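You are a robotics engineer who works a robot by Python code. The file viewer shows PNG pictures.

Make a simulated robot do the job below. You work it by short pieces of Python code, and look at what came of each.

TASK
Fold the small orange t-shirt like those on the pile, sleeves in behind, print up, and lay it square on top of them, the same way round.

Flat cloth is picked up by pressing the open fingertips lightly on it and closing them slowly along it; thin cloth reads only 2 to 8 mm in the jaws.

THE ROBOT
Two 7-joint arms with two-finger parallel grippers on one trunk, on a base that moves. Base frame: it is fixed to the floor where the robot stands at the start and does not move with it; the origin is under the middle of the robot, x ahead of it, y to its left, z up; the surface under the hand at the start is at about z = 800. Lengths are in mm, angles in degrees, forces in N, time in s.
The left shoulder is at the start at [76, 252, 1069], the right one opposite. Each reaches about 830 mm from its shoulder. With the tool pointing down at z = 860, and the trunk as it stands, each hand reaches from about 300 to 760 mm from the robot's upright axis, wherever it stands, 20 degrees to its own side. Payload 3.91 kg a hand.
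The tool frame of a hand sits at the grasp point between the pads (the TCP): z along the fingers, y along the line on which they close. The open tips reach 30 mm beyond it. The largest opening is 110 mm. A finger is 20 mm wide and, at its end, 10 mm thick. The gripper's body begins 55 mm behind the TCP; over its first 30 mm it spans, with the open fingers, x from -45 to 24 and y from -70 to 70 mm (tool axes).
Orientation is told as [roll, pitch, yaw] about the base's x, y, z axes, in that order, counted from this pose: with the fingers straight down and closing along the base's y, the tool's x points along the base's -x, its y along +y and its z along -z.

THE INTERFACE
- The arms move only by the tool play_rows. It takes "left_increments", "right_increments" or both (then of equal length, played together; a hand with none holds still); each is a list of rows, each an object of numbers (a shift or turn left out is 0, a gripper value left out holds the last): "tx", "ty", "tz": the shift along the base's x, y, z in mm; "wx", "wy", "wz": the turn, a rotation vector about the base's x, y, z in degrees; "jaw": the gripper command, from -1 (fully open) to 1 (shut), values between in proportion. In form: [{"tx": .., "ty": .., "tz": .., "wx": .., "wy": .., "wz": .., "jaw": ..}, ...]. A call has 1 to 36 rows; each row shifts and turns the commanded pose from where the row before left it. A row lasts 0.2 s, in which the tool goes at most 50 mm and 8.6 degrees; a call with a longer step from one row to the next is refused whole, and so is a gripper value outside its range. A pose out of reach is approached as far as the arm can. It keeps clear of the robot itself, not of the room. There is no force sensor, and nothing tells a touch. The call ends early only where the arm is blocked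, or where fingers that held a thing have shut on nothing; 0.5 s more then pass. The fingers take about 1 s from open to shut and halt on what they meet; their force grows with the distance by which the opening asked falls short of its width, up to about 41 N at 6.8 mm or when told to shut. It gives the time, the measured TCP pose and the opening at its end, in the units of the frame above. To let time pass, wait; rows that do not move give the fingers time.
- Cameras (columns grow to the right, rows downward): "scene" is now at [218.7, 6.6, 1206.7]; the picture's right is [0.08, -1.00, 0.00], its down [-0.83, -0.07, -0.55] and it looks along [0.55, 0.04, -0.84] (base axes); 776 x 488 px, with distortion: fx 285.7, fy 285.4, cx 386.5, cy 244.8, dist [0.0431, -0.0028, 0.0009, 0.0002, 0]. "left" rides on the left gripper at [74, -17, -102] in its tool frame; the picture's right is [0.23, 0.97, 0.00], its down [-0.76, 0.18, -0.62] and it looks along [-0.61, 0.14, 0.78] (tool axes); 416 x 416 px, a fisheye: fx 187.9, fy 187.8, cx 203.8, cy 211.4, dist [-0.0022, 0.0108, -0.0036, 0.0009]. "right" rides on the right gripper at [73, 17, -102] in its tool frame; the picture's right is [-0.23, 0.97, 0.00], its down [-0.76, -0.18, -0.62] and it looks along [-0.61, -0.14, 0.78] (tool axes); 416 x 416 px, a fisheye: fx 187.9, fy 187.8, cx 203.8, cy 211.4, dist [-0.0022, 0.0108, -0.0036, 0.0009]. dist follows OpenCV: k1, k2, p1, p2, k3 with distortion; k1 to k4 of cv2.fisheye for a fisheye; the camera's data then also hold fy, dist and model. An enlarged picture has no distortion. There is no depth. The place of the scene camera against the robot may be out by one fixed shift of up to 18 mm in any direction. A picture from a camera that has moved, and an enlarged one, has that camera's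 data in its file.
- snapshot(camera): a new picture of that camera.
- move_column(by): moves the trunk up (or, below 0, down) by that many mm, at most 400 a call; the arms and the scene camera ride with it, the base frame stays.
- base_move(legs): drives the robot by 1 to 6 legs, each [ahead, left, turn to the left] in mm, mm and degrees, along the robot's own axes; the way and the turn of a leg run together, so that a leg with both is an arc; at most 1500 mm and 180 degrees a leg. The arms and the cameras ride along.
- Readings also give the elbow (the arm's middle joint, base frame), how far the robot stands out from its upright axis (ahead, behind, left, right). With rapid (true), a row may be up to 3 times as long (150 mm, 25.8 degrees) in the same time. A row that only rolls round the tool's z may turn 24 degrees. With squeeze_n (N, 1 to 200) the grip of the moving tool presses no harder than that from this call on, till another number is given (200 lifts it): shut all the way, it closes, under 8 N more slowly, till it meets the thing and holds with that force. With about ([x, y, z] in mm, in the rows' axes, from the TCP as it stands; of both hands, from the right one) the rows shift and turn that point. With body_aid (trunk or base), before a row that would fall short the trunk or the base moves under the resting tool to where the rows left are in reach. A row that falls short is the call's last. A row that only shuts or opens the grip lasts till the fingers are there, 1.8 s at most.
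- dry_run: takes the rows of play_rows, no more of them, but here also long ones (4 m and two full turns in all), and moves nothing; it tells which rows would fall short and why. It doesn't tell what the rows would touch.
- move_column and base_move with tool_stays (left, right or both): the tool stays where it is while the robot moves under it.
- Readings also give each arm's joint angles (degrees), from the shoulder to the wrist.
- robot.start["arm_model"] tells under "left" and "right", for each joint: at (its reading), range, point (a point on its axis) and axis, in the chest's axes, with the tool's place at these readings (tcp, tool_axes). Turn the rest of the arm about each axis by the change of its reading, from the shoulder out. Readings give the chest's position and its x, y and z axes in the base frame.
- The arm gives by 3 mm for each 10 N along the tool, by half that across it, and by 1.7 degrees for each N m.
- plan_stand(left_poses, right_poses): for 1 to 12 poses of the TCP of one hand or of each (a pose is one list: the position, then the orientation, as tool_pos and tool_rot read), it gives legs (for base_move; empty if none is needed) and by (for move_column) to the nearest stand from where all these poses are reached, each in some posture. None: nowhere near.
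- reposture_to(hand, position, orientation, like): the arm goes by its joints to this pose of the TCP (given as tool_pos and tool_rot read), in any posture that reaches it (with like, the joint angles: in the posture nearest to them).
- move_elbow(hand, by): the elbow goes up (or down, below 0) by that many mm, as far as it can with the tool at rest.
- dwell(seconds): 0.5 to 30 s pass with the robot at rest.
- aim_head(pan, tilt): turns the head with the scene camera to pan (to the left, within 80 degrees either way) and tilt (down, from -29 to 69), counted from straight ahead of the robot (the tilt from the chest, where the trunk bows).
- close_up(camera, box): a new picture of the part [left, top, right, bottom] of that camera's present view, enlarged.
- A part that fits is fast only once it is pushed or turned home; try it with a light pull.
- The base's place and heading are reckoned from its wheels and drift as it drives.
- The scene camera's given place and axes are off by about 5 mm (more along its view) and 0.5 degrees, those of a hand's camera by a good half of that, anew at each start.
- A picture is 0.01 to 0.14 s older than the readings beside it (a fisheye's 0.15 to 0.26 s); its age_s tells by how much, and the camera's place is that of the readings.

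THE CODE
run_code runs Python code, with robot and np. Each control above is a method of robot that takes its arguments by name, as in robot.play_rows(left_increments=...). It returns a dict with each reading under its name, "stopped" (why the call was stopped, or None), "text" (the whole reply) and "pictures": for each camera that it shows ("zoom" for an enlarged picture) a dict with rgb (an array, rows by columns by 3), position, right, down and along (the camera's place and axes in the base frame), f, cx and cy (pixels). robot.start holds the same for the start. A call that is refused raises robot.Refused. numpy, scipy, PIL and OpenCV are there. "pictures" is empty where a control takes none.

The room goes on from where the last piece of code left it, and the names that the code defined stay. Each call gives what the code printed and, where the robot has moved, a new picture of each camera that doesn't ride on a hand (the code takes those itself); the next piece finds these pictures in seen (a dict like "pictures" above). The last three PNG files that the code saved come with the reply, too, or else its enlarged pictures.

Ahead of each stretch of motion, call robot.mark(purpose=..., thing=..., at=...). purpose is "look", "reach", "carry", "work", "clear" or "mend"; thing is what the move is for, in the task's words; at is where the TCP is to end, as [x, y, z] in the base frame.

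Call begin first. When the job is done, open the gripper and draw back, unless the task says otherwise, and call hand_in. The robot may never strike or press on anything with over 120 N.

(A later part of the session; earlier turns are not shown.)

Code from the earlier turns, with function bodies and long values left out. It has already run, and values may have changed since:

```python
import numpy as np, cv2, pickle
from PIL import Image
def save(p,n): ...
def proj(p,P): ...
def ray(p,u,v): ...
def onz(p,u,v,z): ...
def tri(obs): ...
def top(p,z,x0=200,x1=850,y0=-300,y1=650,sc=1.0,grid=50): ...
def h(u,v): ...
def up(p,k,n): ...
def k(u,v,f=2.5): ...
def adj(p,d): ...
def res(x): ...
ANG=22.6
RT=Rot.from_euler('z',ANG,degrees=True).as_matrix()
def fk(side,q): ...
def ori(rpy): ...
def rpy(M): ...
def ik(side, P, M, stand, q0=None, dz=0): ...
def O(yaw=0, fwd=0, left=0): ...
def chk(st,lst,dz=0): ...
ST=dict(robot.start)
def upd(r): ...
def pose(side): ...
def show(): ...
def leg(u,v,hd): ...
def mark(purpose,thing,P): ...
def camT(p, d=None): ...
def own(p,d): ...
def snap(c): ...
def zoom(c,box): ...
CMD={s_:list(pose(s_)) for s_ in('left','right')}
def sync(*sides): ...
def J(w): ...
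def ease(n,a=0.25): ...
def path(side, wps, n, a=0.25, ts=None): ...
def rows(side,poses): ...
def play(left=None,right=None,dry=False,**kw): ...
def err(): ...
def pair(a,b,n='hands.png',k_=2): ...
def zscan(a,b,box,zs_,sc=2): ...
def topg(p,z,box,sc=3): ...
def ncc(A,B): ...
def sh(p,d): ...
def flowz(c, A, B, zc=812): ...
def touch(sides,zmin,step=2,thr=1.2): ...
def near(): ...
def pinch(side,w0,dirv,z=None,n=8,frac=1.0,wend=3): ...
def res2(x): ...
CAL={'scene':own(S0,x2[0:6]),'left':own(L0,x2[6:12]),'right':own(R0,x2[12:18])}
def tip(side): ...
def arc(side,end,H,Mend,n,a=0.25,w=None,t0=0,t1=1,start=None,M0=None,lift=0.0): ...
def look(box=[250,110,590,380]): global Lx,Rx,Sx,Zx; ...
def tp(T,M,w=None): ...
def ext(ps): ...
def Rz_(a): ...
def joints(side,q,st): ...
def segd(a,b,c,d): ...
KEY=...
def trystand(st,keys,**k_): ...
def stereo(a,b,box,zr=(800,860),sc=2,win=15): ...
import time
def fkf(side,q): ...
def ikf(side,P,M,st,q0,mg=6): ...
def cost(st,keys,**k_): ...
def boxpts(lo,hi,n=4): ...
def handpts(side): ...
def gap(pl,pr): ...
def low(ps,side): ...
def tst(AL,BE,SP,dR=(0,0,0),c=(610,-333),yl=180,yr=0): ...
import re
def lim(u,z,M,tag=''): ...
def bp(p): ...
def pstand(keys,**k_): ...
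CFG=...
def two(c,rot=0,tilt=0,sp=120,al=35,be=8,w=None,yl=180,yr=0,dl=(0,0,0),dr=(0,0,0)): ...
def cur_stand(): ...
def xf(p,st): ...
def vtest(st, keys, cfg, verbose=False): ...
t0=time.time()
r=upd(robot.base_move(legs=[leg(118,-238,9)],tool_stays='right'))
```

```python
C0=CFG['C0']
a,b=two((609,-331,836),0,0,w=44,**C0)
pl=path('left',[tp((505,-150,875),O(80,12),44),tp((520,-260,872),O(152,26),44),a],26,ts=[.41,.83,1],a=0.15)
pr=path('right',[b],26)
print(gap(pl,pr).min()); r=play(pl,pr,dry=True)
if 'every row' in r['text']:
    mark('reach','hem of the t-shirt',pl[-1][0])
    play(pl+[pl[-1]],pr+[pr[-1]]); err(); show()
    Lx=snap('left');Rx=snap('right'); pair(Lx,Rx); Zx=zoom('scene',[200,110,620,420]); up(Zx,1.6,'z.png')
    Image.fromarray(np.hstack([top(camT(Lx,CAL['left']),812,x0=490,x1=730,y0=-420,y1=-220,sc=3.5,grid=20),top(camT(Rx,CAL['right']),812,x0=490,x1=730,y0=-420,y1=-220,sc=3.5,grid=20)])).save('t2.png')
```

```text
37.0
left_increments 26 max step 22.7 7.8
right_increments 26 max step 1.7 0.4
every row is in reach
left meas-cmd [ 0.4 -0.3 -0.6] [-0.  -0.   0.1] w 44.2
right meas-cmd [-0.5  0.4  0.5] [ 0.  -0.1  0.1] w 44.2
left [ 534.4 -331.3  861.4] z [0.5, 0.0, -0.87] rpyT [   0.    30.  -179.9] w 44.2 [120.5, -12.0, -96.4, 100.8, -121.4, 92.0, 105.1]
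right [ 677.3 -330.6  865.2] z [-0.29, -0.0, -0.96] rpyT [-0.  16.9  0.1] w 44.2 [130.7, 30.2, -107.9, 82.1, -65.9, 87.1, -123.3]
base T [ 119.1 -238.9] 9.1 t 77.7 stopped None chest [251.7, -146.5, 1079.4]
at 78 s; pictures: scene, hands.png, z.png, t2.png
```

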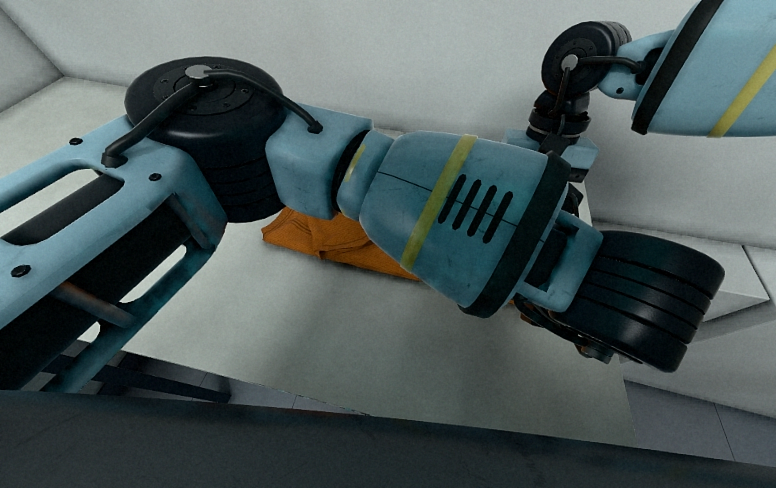

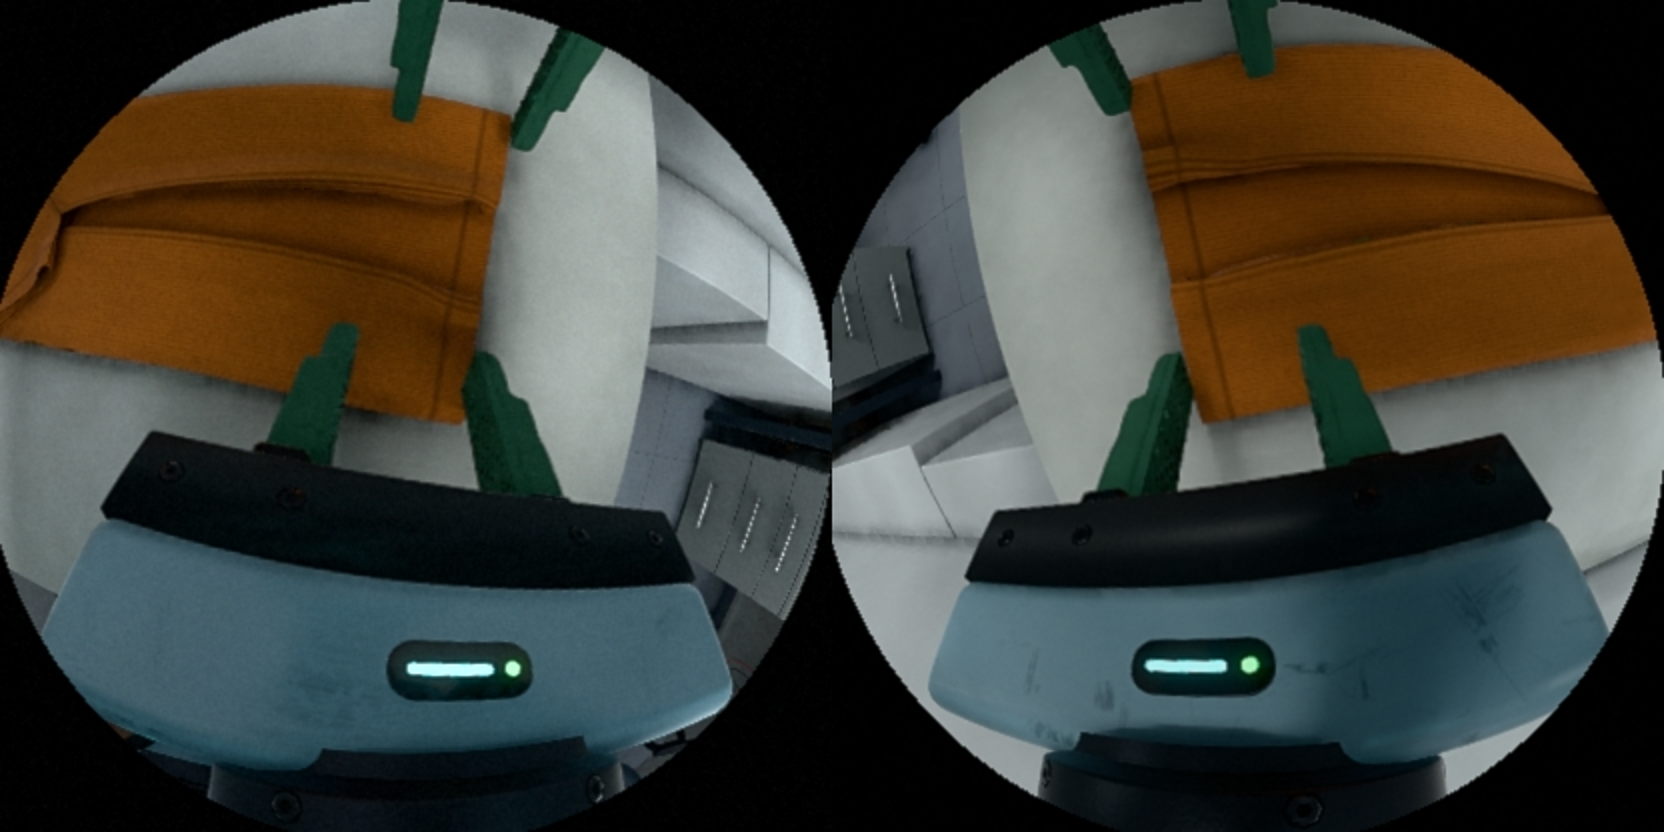

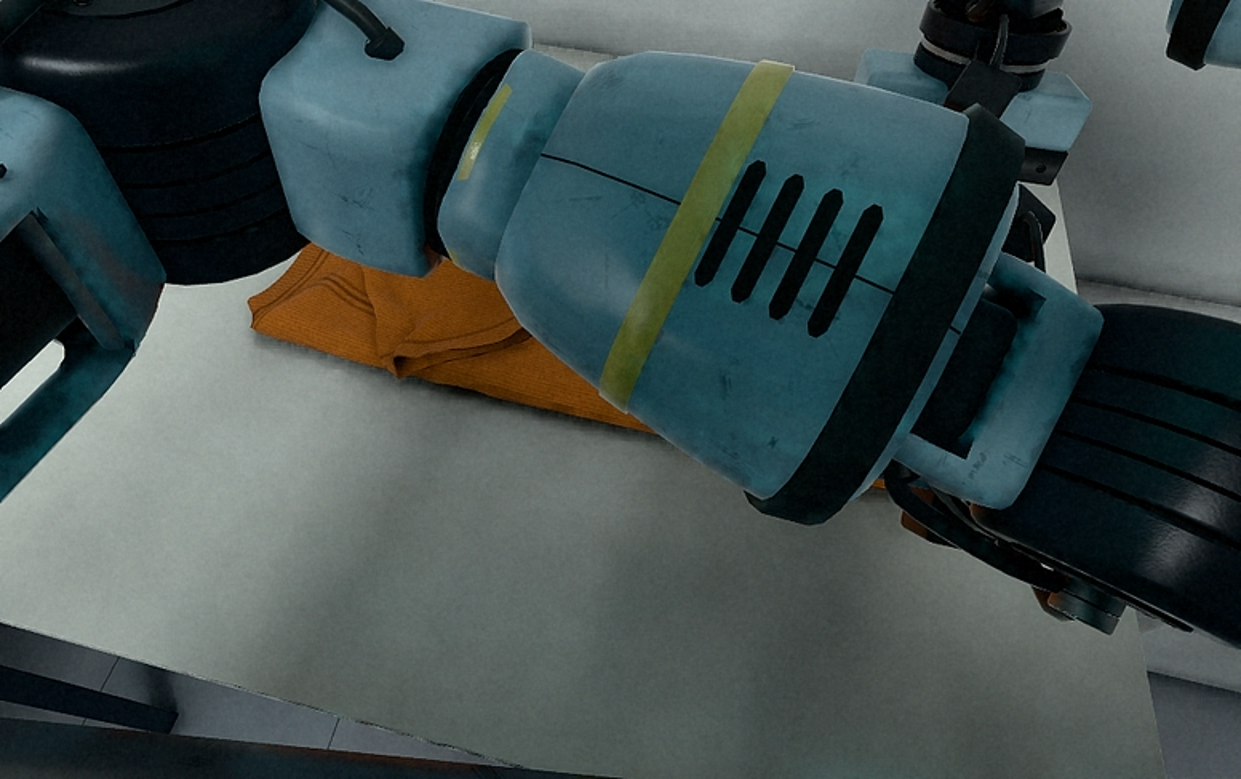

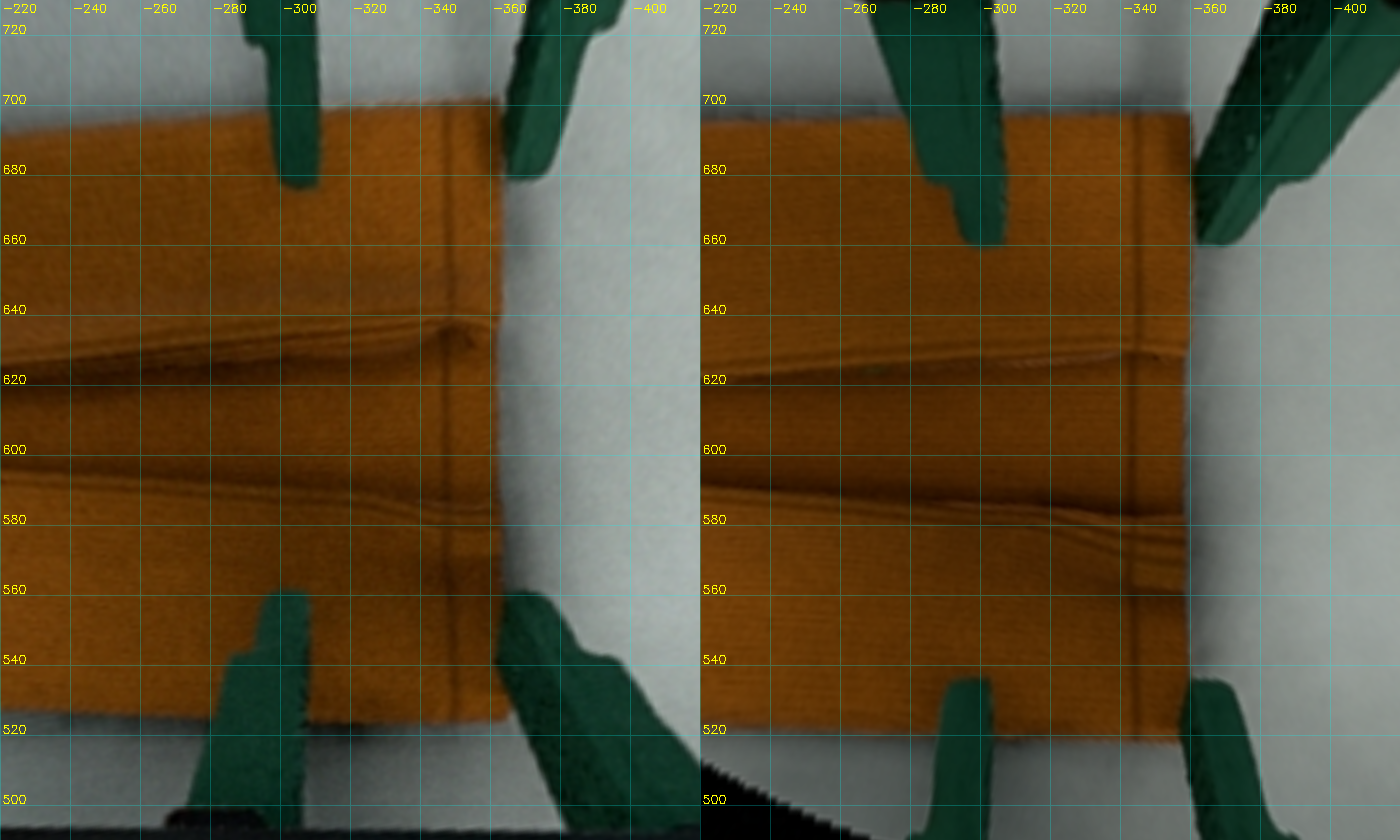

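```python
a,b=two((609,-333,813),0,0,dl=(0,-1.5,-0.5),dr=(0,1,0),**C0)
mark('reach','hem of the t-shirt',a[0]-[0,0,4])
play(path('left',[a],4),path('right',[b],4)); err()
touch(['left','right'],828,thr=1.1); err(); print(tip('left'),tip('right'))
def near(): pair(zoom('left',[120,110,300,250]),zoom('right',[110,110,290,250]))
near()
```

```text
left meas-cmd [ 0.1 -0.  -0.1] [-0. -0.  0.] w 44.2
right meas-cmd [-0.   0.5  0.6] [-0.  -0.1  0. ] w 44.2
left cmd z 836.5 meas 836.9 lag 0.4
right cmd z 839.7 meas 841.0 lag 1.3
left cmd z 834.5 meas 835.9 lag 1.4
left meas-cmd [ 0.  -0.1  1.4] [ 0.  -0.1  0.1] w 44.2
right meas-cmd [0.1 0.8 1.3] [-0.  -0.1  0. ] w 44.2
[ 549.  -334.5  808.5] [ 669. -332.  811.]
at 80 s; pictures: scene, hands.png
```

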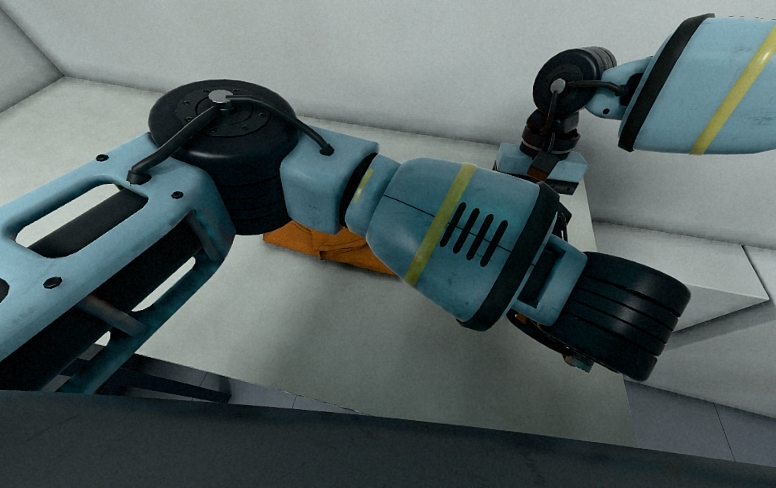

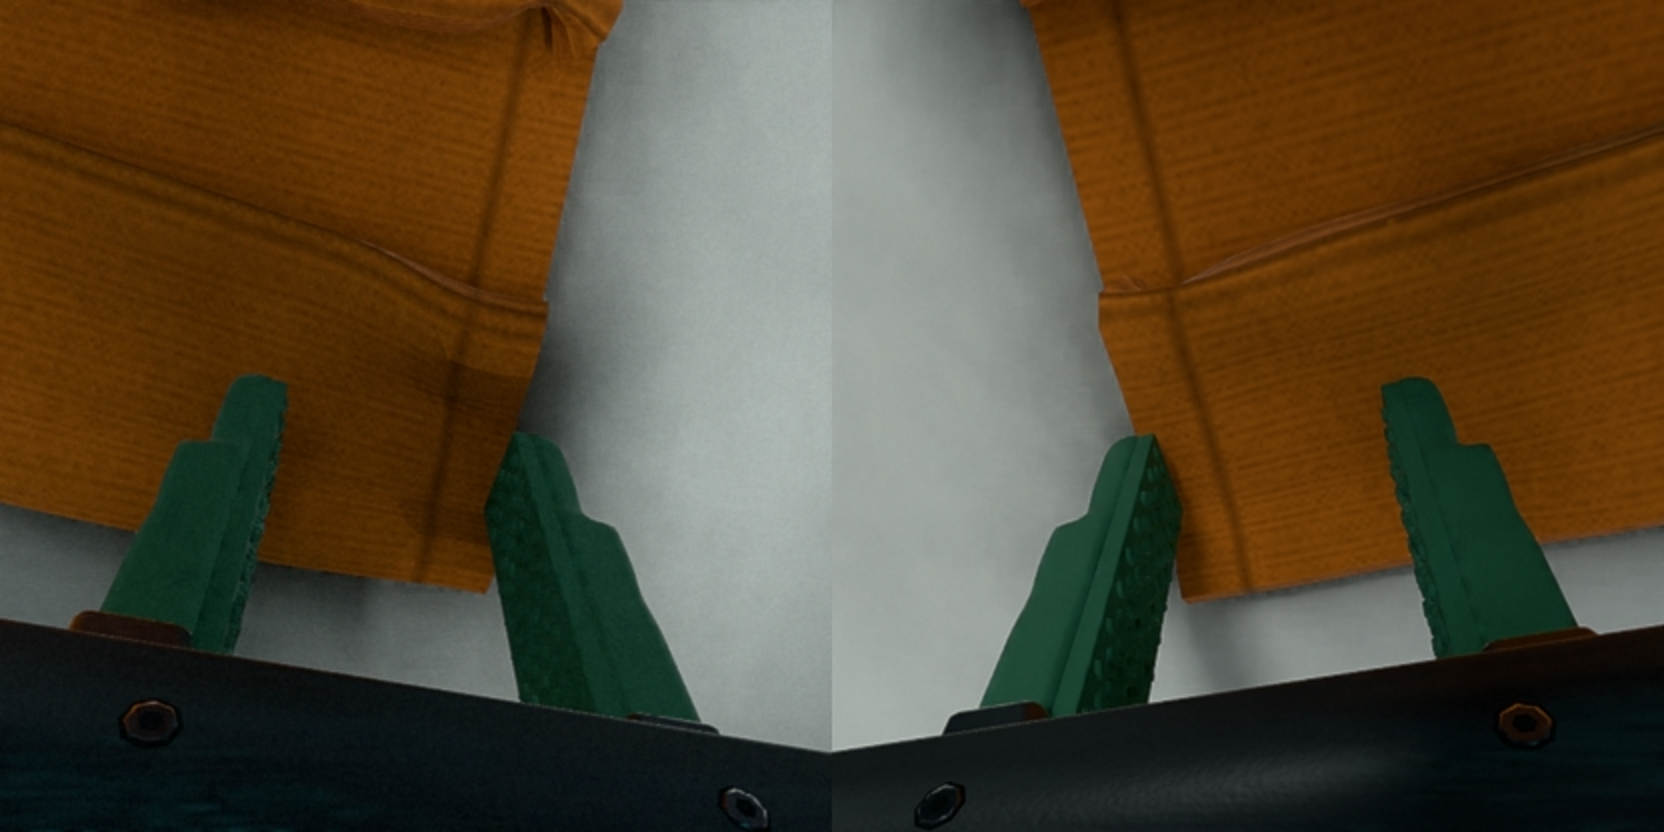

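```python
mark('work','pinch the hem of the t-shirt',CMD['left'][0]+[0,18,0])
play(pinch('left',44,(0,1,0),834.0,n=9,wend=8)[:-1],pinch('right',44,(0,1,0),838.8,n=9,wend=8)[:-1]); err(); show()
Lx=snap('left');Rx=snap('right'); pair(Lx,Rx,'a.png'); near()
```

```text
left meas-cmd [-0.7 -0.8  1.7] [-0.3 -0.1 -0.1] w 6.7
right meas-cmd [-0.5  0.7  1.8] [-0.2 -0.1  0.2] w 3.5
left [ 533.3 -317.3  835.7] z [0.5, -0.0, -0.87] rpyT [   0.3   30.1 -179.9] w 6.7 [118.3, -9.7, -99.3, 103.0, -124.6, 90.2, 106.4]
right [ 677.3 -313.3  840.6] z [-0.29, -0.0, -0.96] rpyT [-0.2 16.9  0.1] w 3.5 [127.7, 27.3, -107.8, 79.8, -67.5, 85.3, -122.8]
base T [ 119.1 -238.9] 9.1 t 87.3 stopped None chest [251.2, -146.6, 1079.4]
at 87 s; pictures: scene, a.png, hands.png
```

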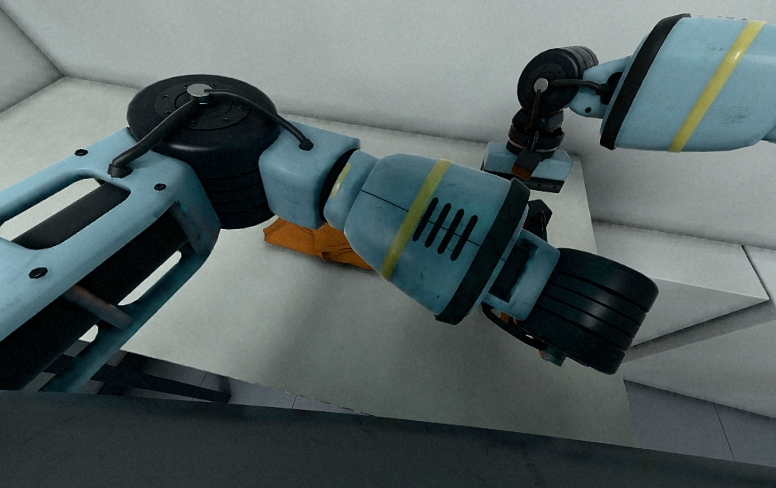

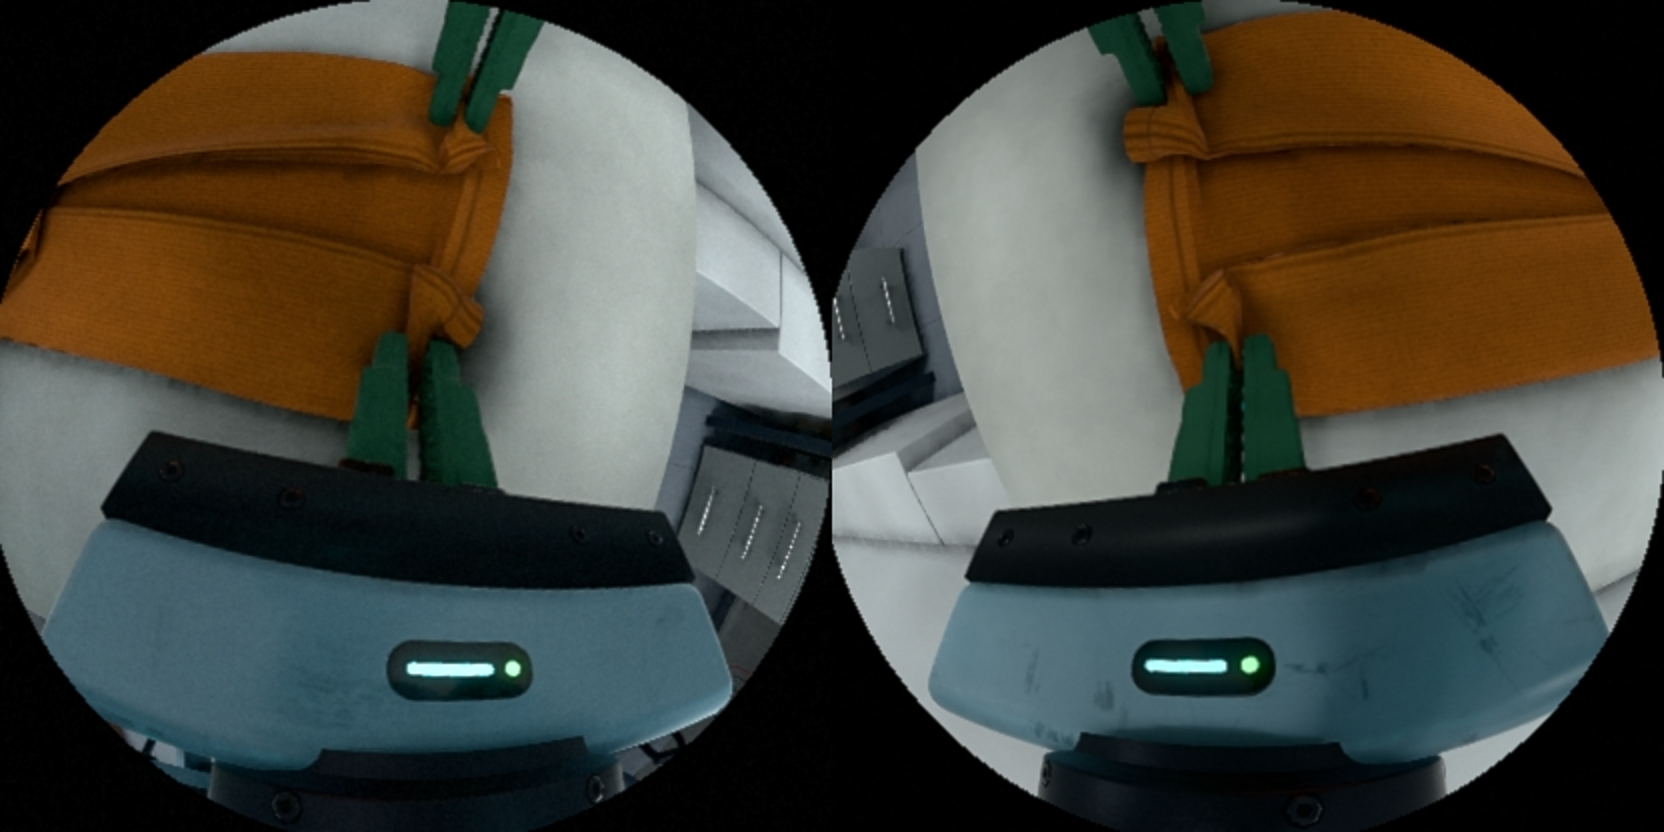

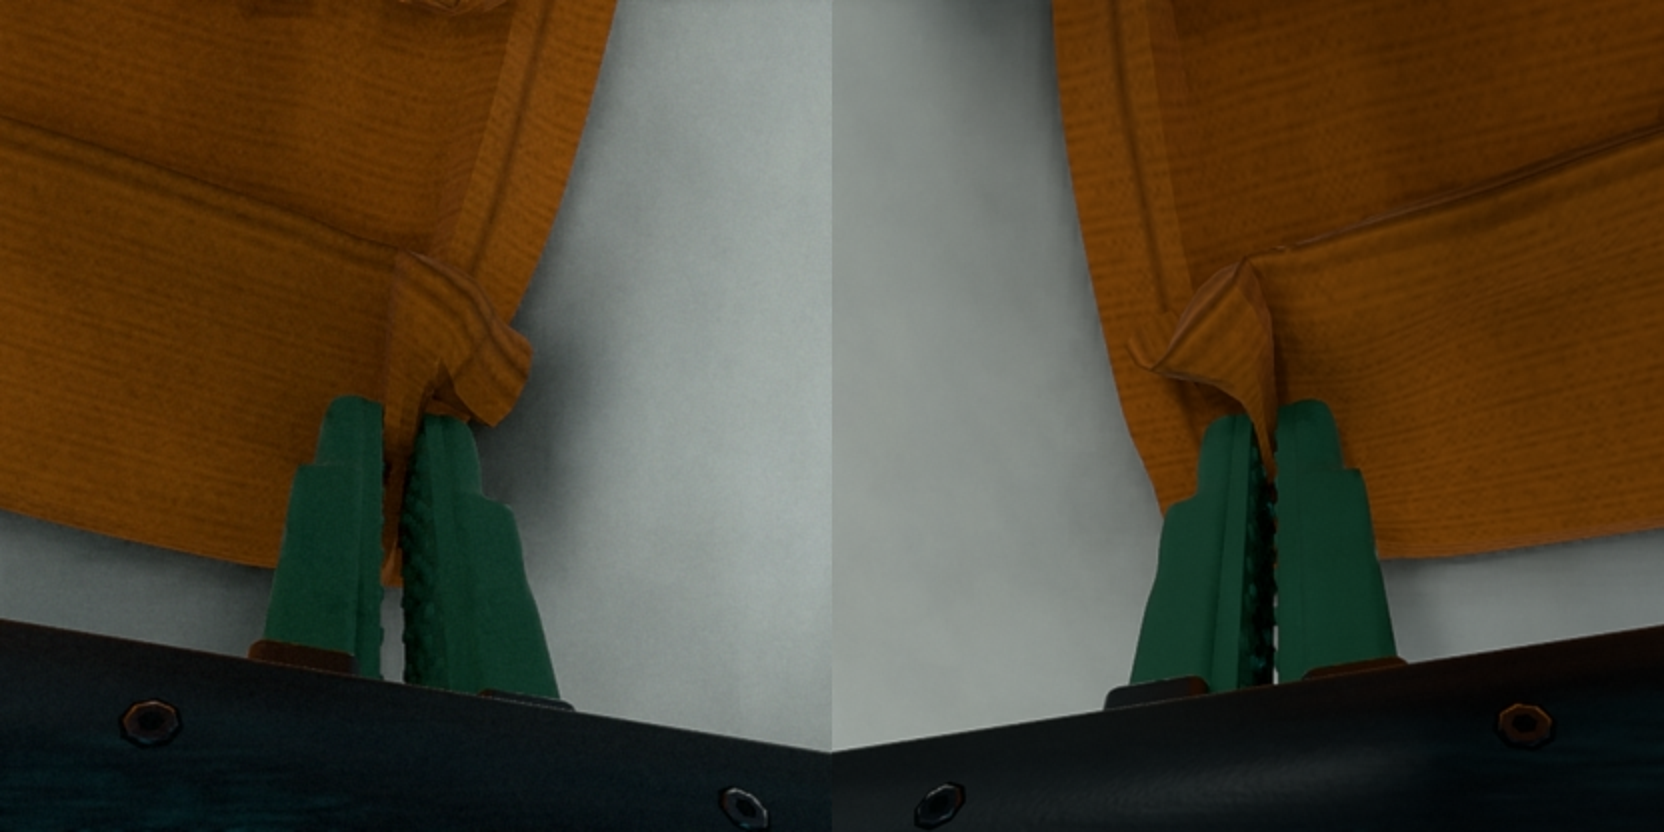

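```python
P0,M=CMD['right']
pr=[(P0+[0,-4,1.5],M,16),(P0+[0,-9,2],M,26),(P0+[0,-14,2.5],M,36),(P0+[0,-17,4],M,44),(P0+[0,-15,9],M,44),(P0+[0,-11,11],M,44),(P0+[0,-10,11],M,44)]
mark('mend','hem of the t-shirt',pr[-1][0])
play(None,pr); err()
Lx=snap('left');Rx=snap('right'); pair(Lx,Rx,'a.png'); near()
```

```text
left meas-cmd [-0.6 -0.8  1.7] [-0.3 -0.1 -0.1] w 6.7
right meas-cmd [0.  0.7 1. ] [-0.1 -0.1  0.2] w 43.5
at 89 s; pictures: scene, a.png, hands.png
```

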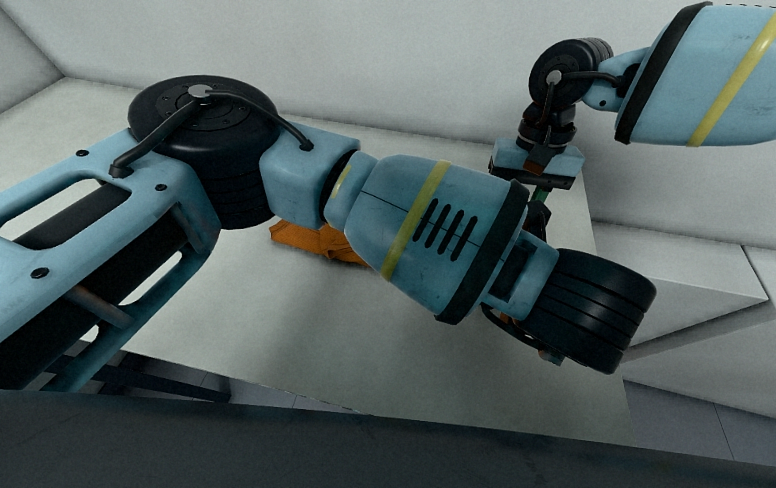

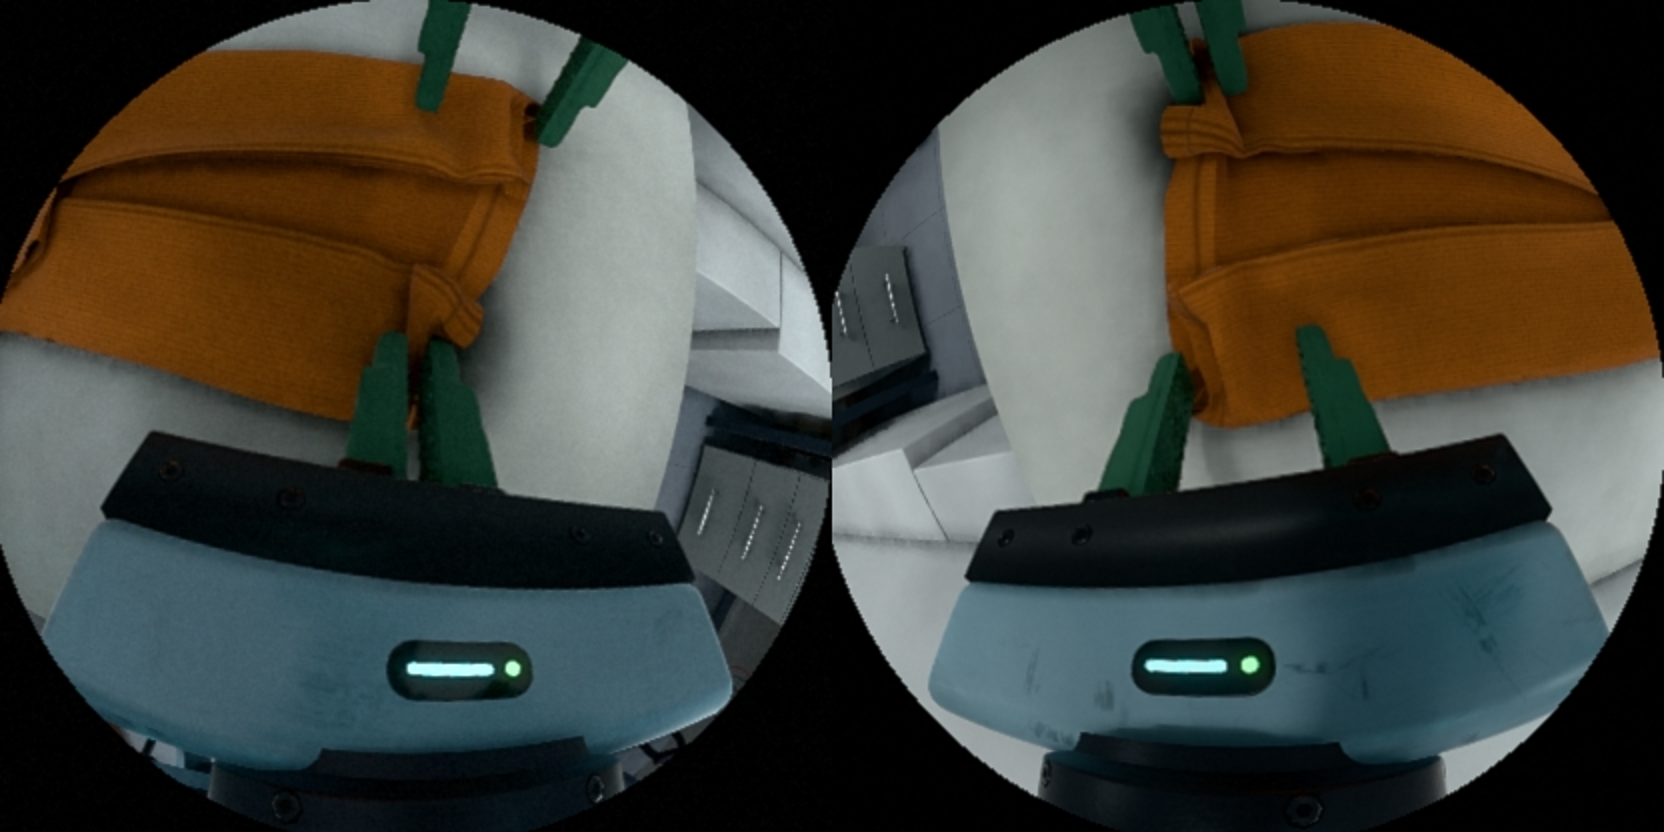

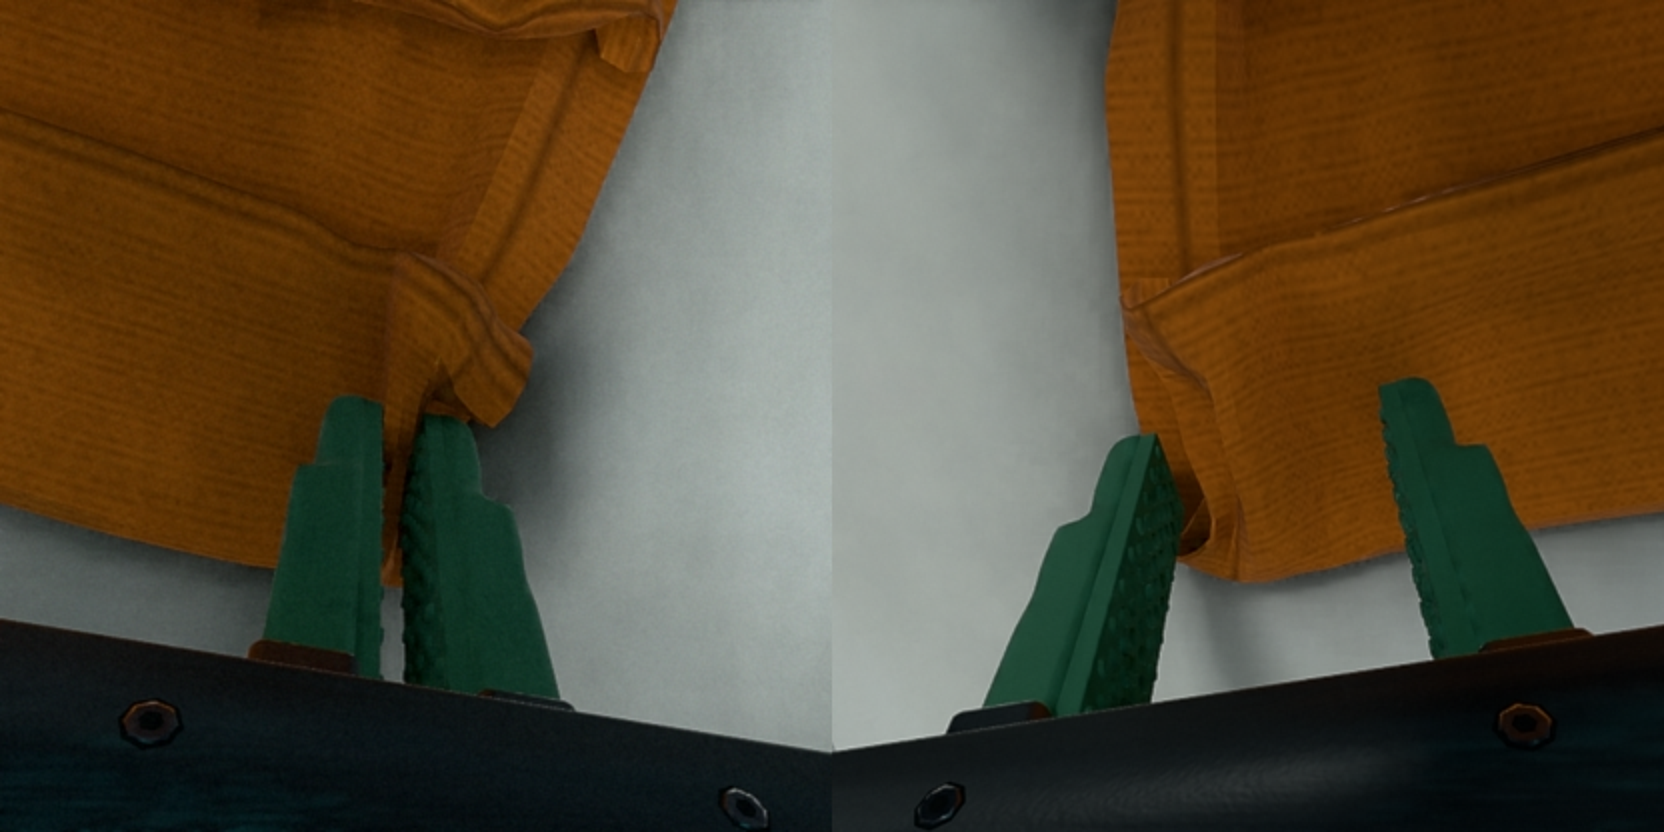

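```python
T=tip('right'); print(T)
b=tp((669,-322.5,812),O(0,-17,3))
mark('mend','hem of the t-shirt',b[0])
play(None,path('right',[b],3)); err()
touch(['right'],830,thr=1.6,step=1.5); print(tip('right')); near()
```

```text
[ 669.  -324.   821.1]
left meas-cmd [-0.6 -0.8  1.7] [-0.2 -0.1 -0. ] w 6.7
right meas-cmd [0.2 0.6 0.9] [-0.2  0.   0.3] w 43.5
right cmd z 839.1 meas 841.0 lag 1.9
[ 669.  -322.5  810.5]
at 90 s; pictures: scene, hands.png
```

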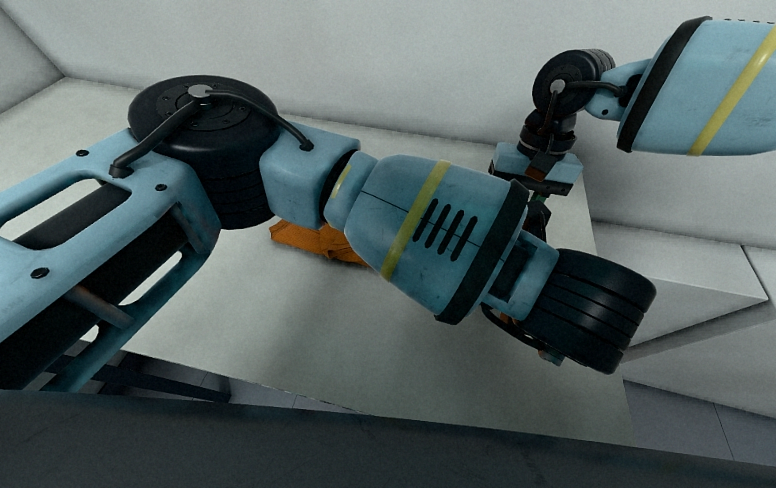

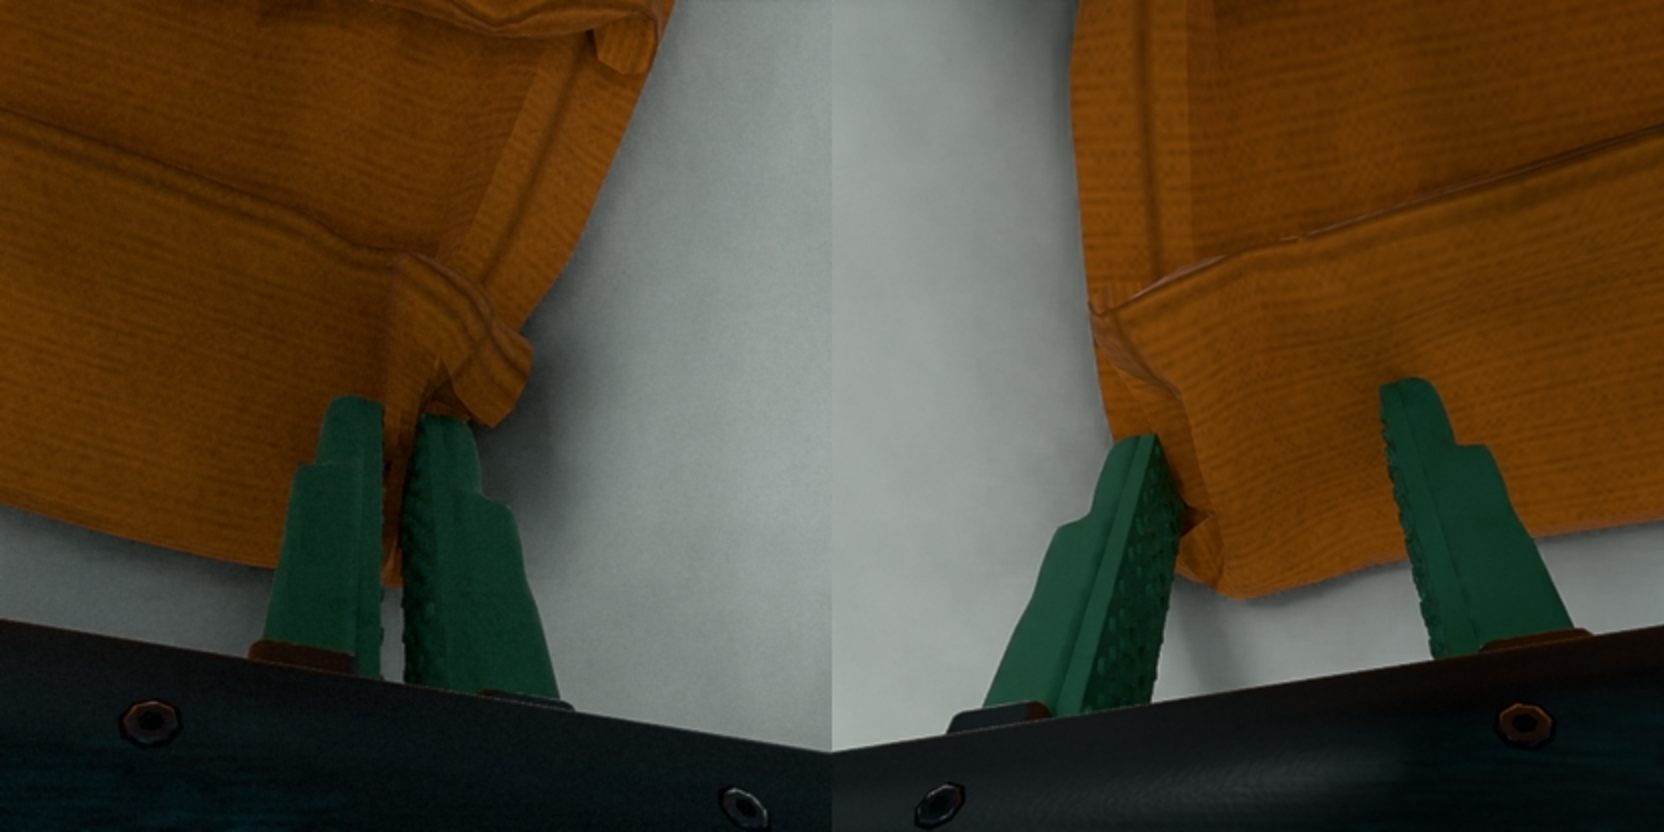

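```python
T=tip('right'); pr=[]
for i in range(1,10):
    w=43.5*(1-i/9); pr.append(tp(T+[0,(43.5-max(w,8))/2*0.9,-0.9*min(1,i/5)],O(0,-17,3+3*min(1,i/6)),w))
mark('work','pinch the hem of the t-shirt',pr[-1][0])
play(None,pr+[pr[-1]]); err(); print(tip('left'),tip('right'))
Lx=snap('left');Rx=snap('right'); pair(Lx,Rx,'a.png'); near()
Image.fromarray(top(camT(snap('scene'),CAL['scene']),810,x0=400,x1=900,y0=-400,y1=150,sc=2)).save('t1.png')
```

```text
left meas-cmd [-0.7 -0.7  1.7] [-0.2 -0.1 -0. ] w 6.7
right meas-cmd [ 0.3 -0.1  2.3] [ 0.  -0.1  0.1] w 7.0
[ 549.  -316.5  808. ] [ 669.  -306.5  809.6]
at 98 s; pictures: scene, a.png, hands.png, t1.png
```

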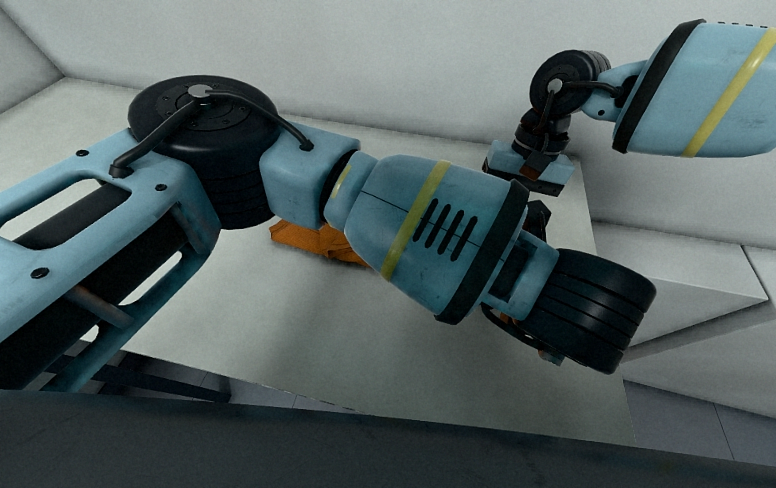

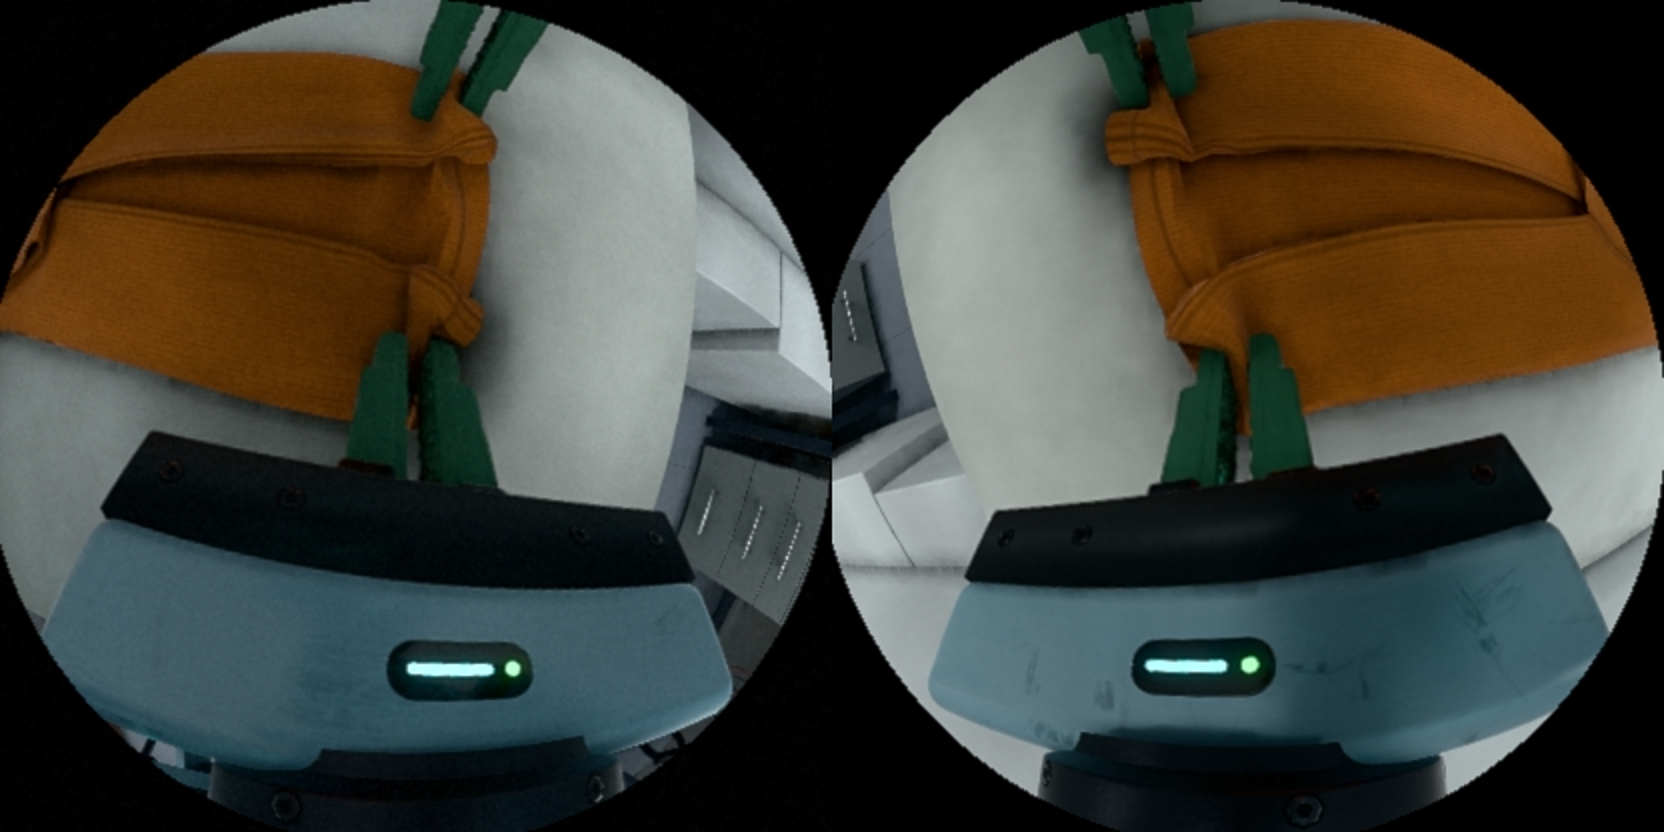

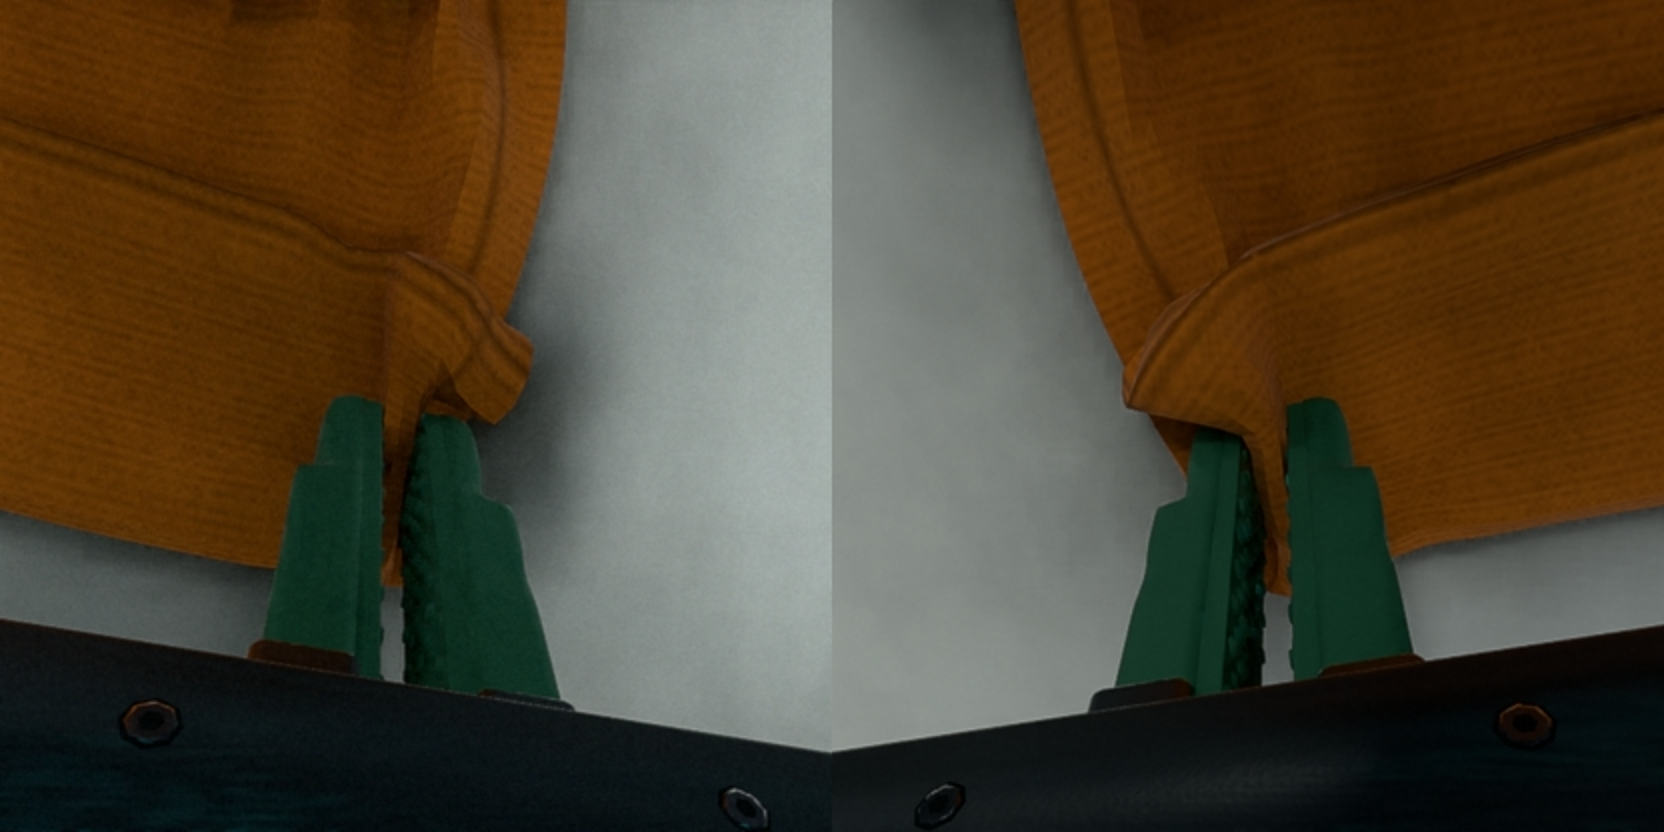

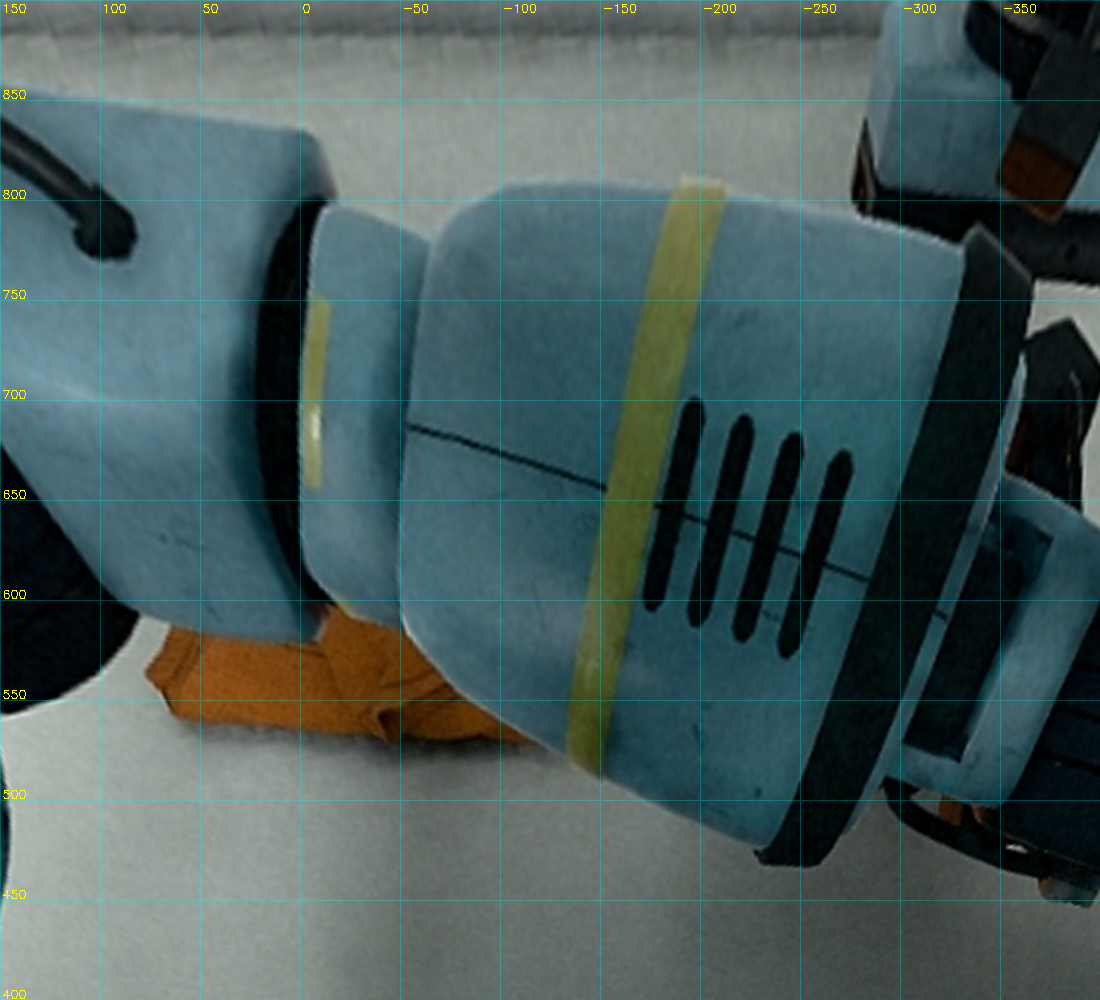

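```python
VF=-141
def half(th,r,tilt,uc,w=None):
    # both fingertips on an arc about the fold line
    t=np.radians(th); e=np.array([0,-np.cos(t),np.sin(t)]); c=np.array([uc,VF,808.5])
    return tp(c+[-60,0,0]+e*(r+5),O(180,30,tilt),w),tp(c+[60,0,1.5]+e*(r-5),O(0,-17,tilt+6*max(0,1-th/60)),w)
def harc(th0,th1,n,a=0.25):
    ths=th0+(th1-th0)*ease(n,a); out=[half(t,np.interp(t,[0,30,72,110,165],[170.5,164,152,146,136]),np.interp(t,[0,72,165],[0,-4,-22]),609+7*t/165) for t in ths]
    return [o[0] for o in out],[o[1] for o in out]
pl,pr=harc(0,72,13); print(pl[0][0]-CMD['left'][0],pr[0][0]-CMD['right'][0],gap(pl,pr).min())
r=play(pl,pr,dry=True)
KEY['H2']=((612,-188,953),0,-4); KEY['H2b']=((614,-90,945),0,-12); KEY['H3']=((616,-8,845),0,-22); KEY['H4']=((616,65,845),0,0); KEY['F1']=((614,-140,815),0,22); KEY['F2']=((600,25,1035),0,12)
for st in [(150,-160,20),(150,-145,17),(150,-180,20),(140,-170,20),(160,-170,20)]: print(st,vtest(st,['H2','H2b','H3','H4','F1','F2'],C0))
```

```text
[0.1 0.5 5.5] [0.1 0.6 5.1] 36.0
left_increments 13 max step 21.2 0.4
right_increments 13 max step 20.2 1.1
every row is in reach
(150, -160, 20) ok
(150, -145, 17) ok
(150, -180, 20) ok
(140, -170, 20) ok
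(160, -170, 20) ok
at 98 s; pictures: scene
```

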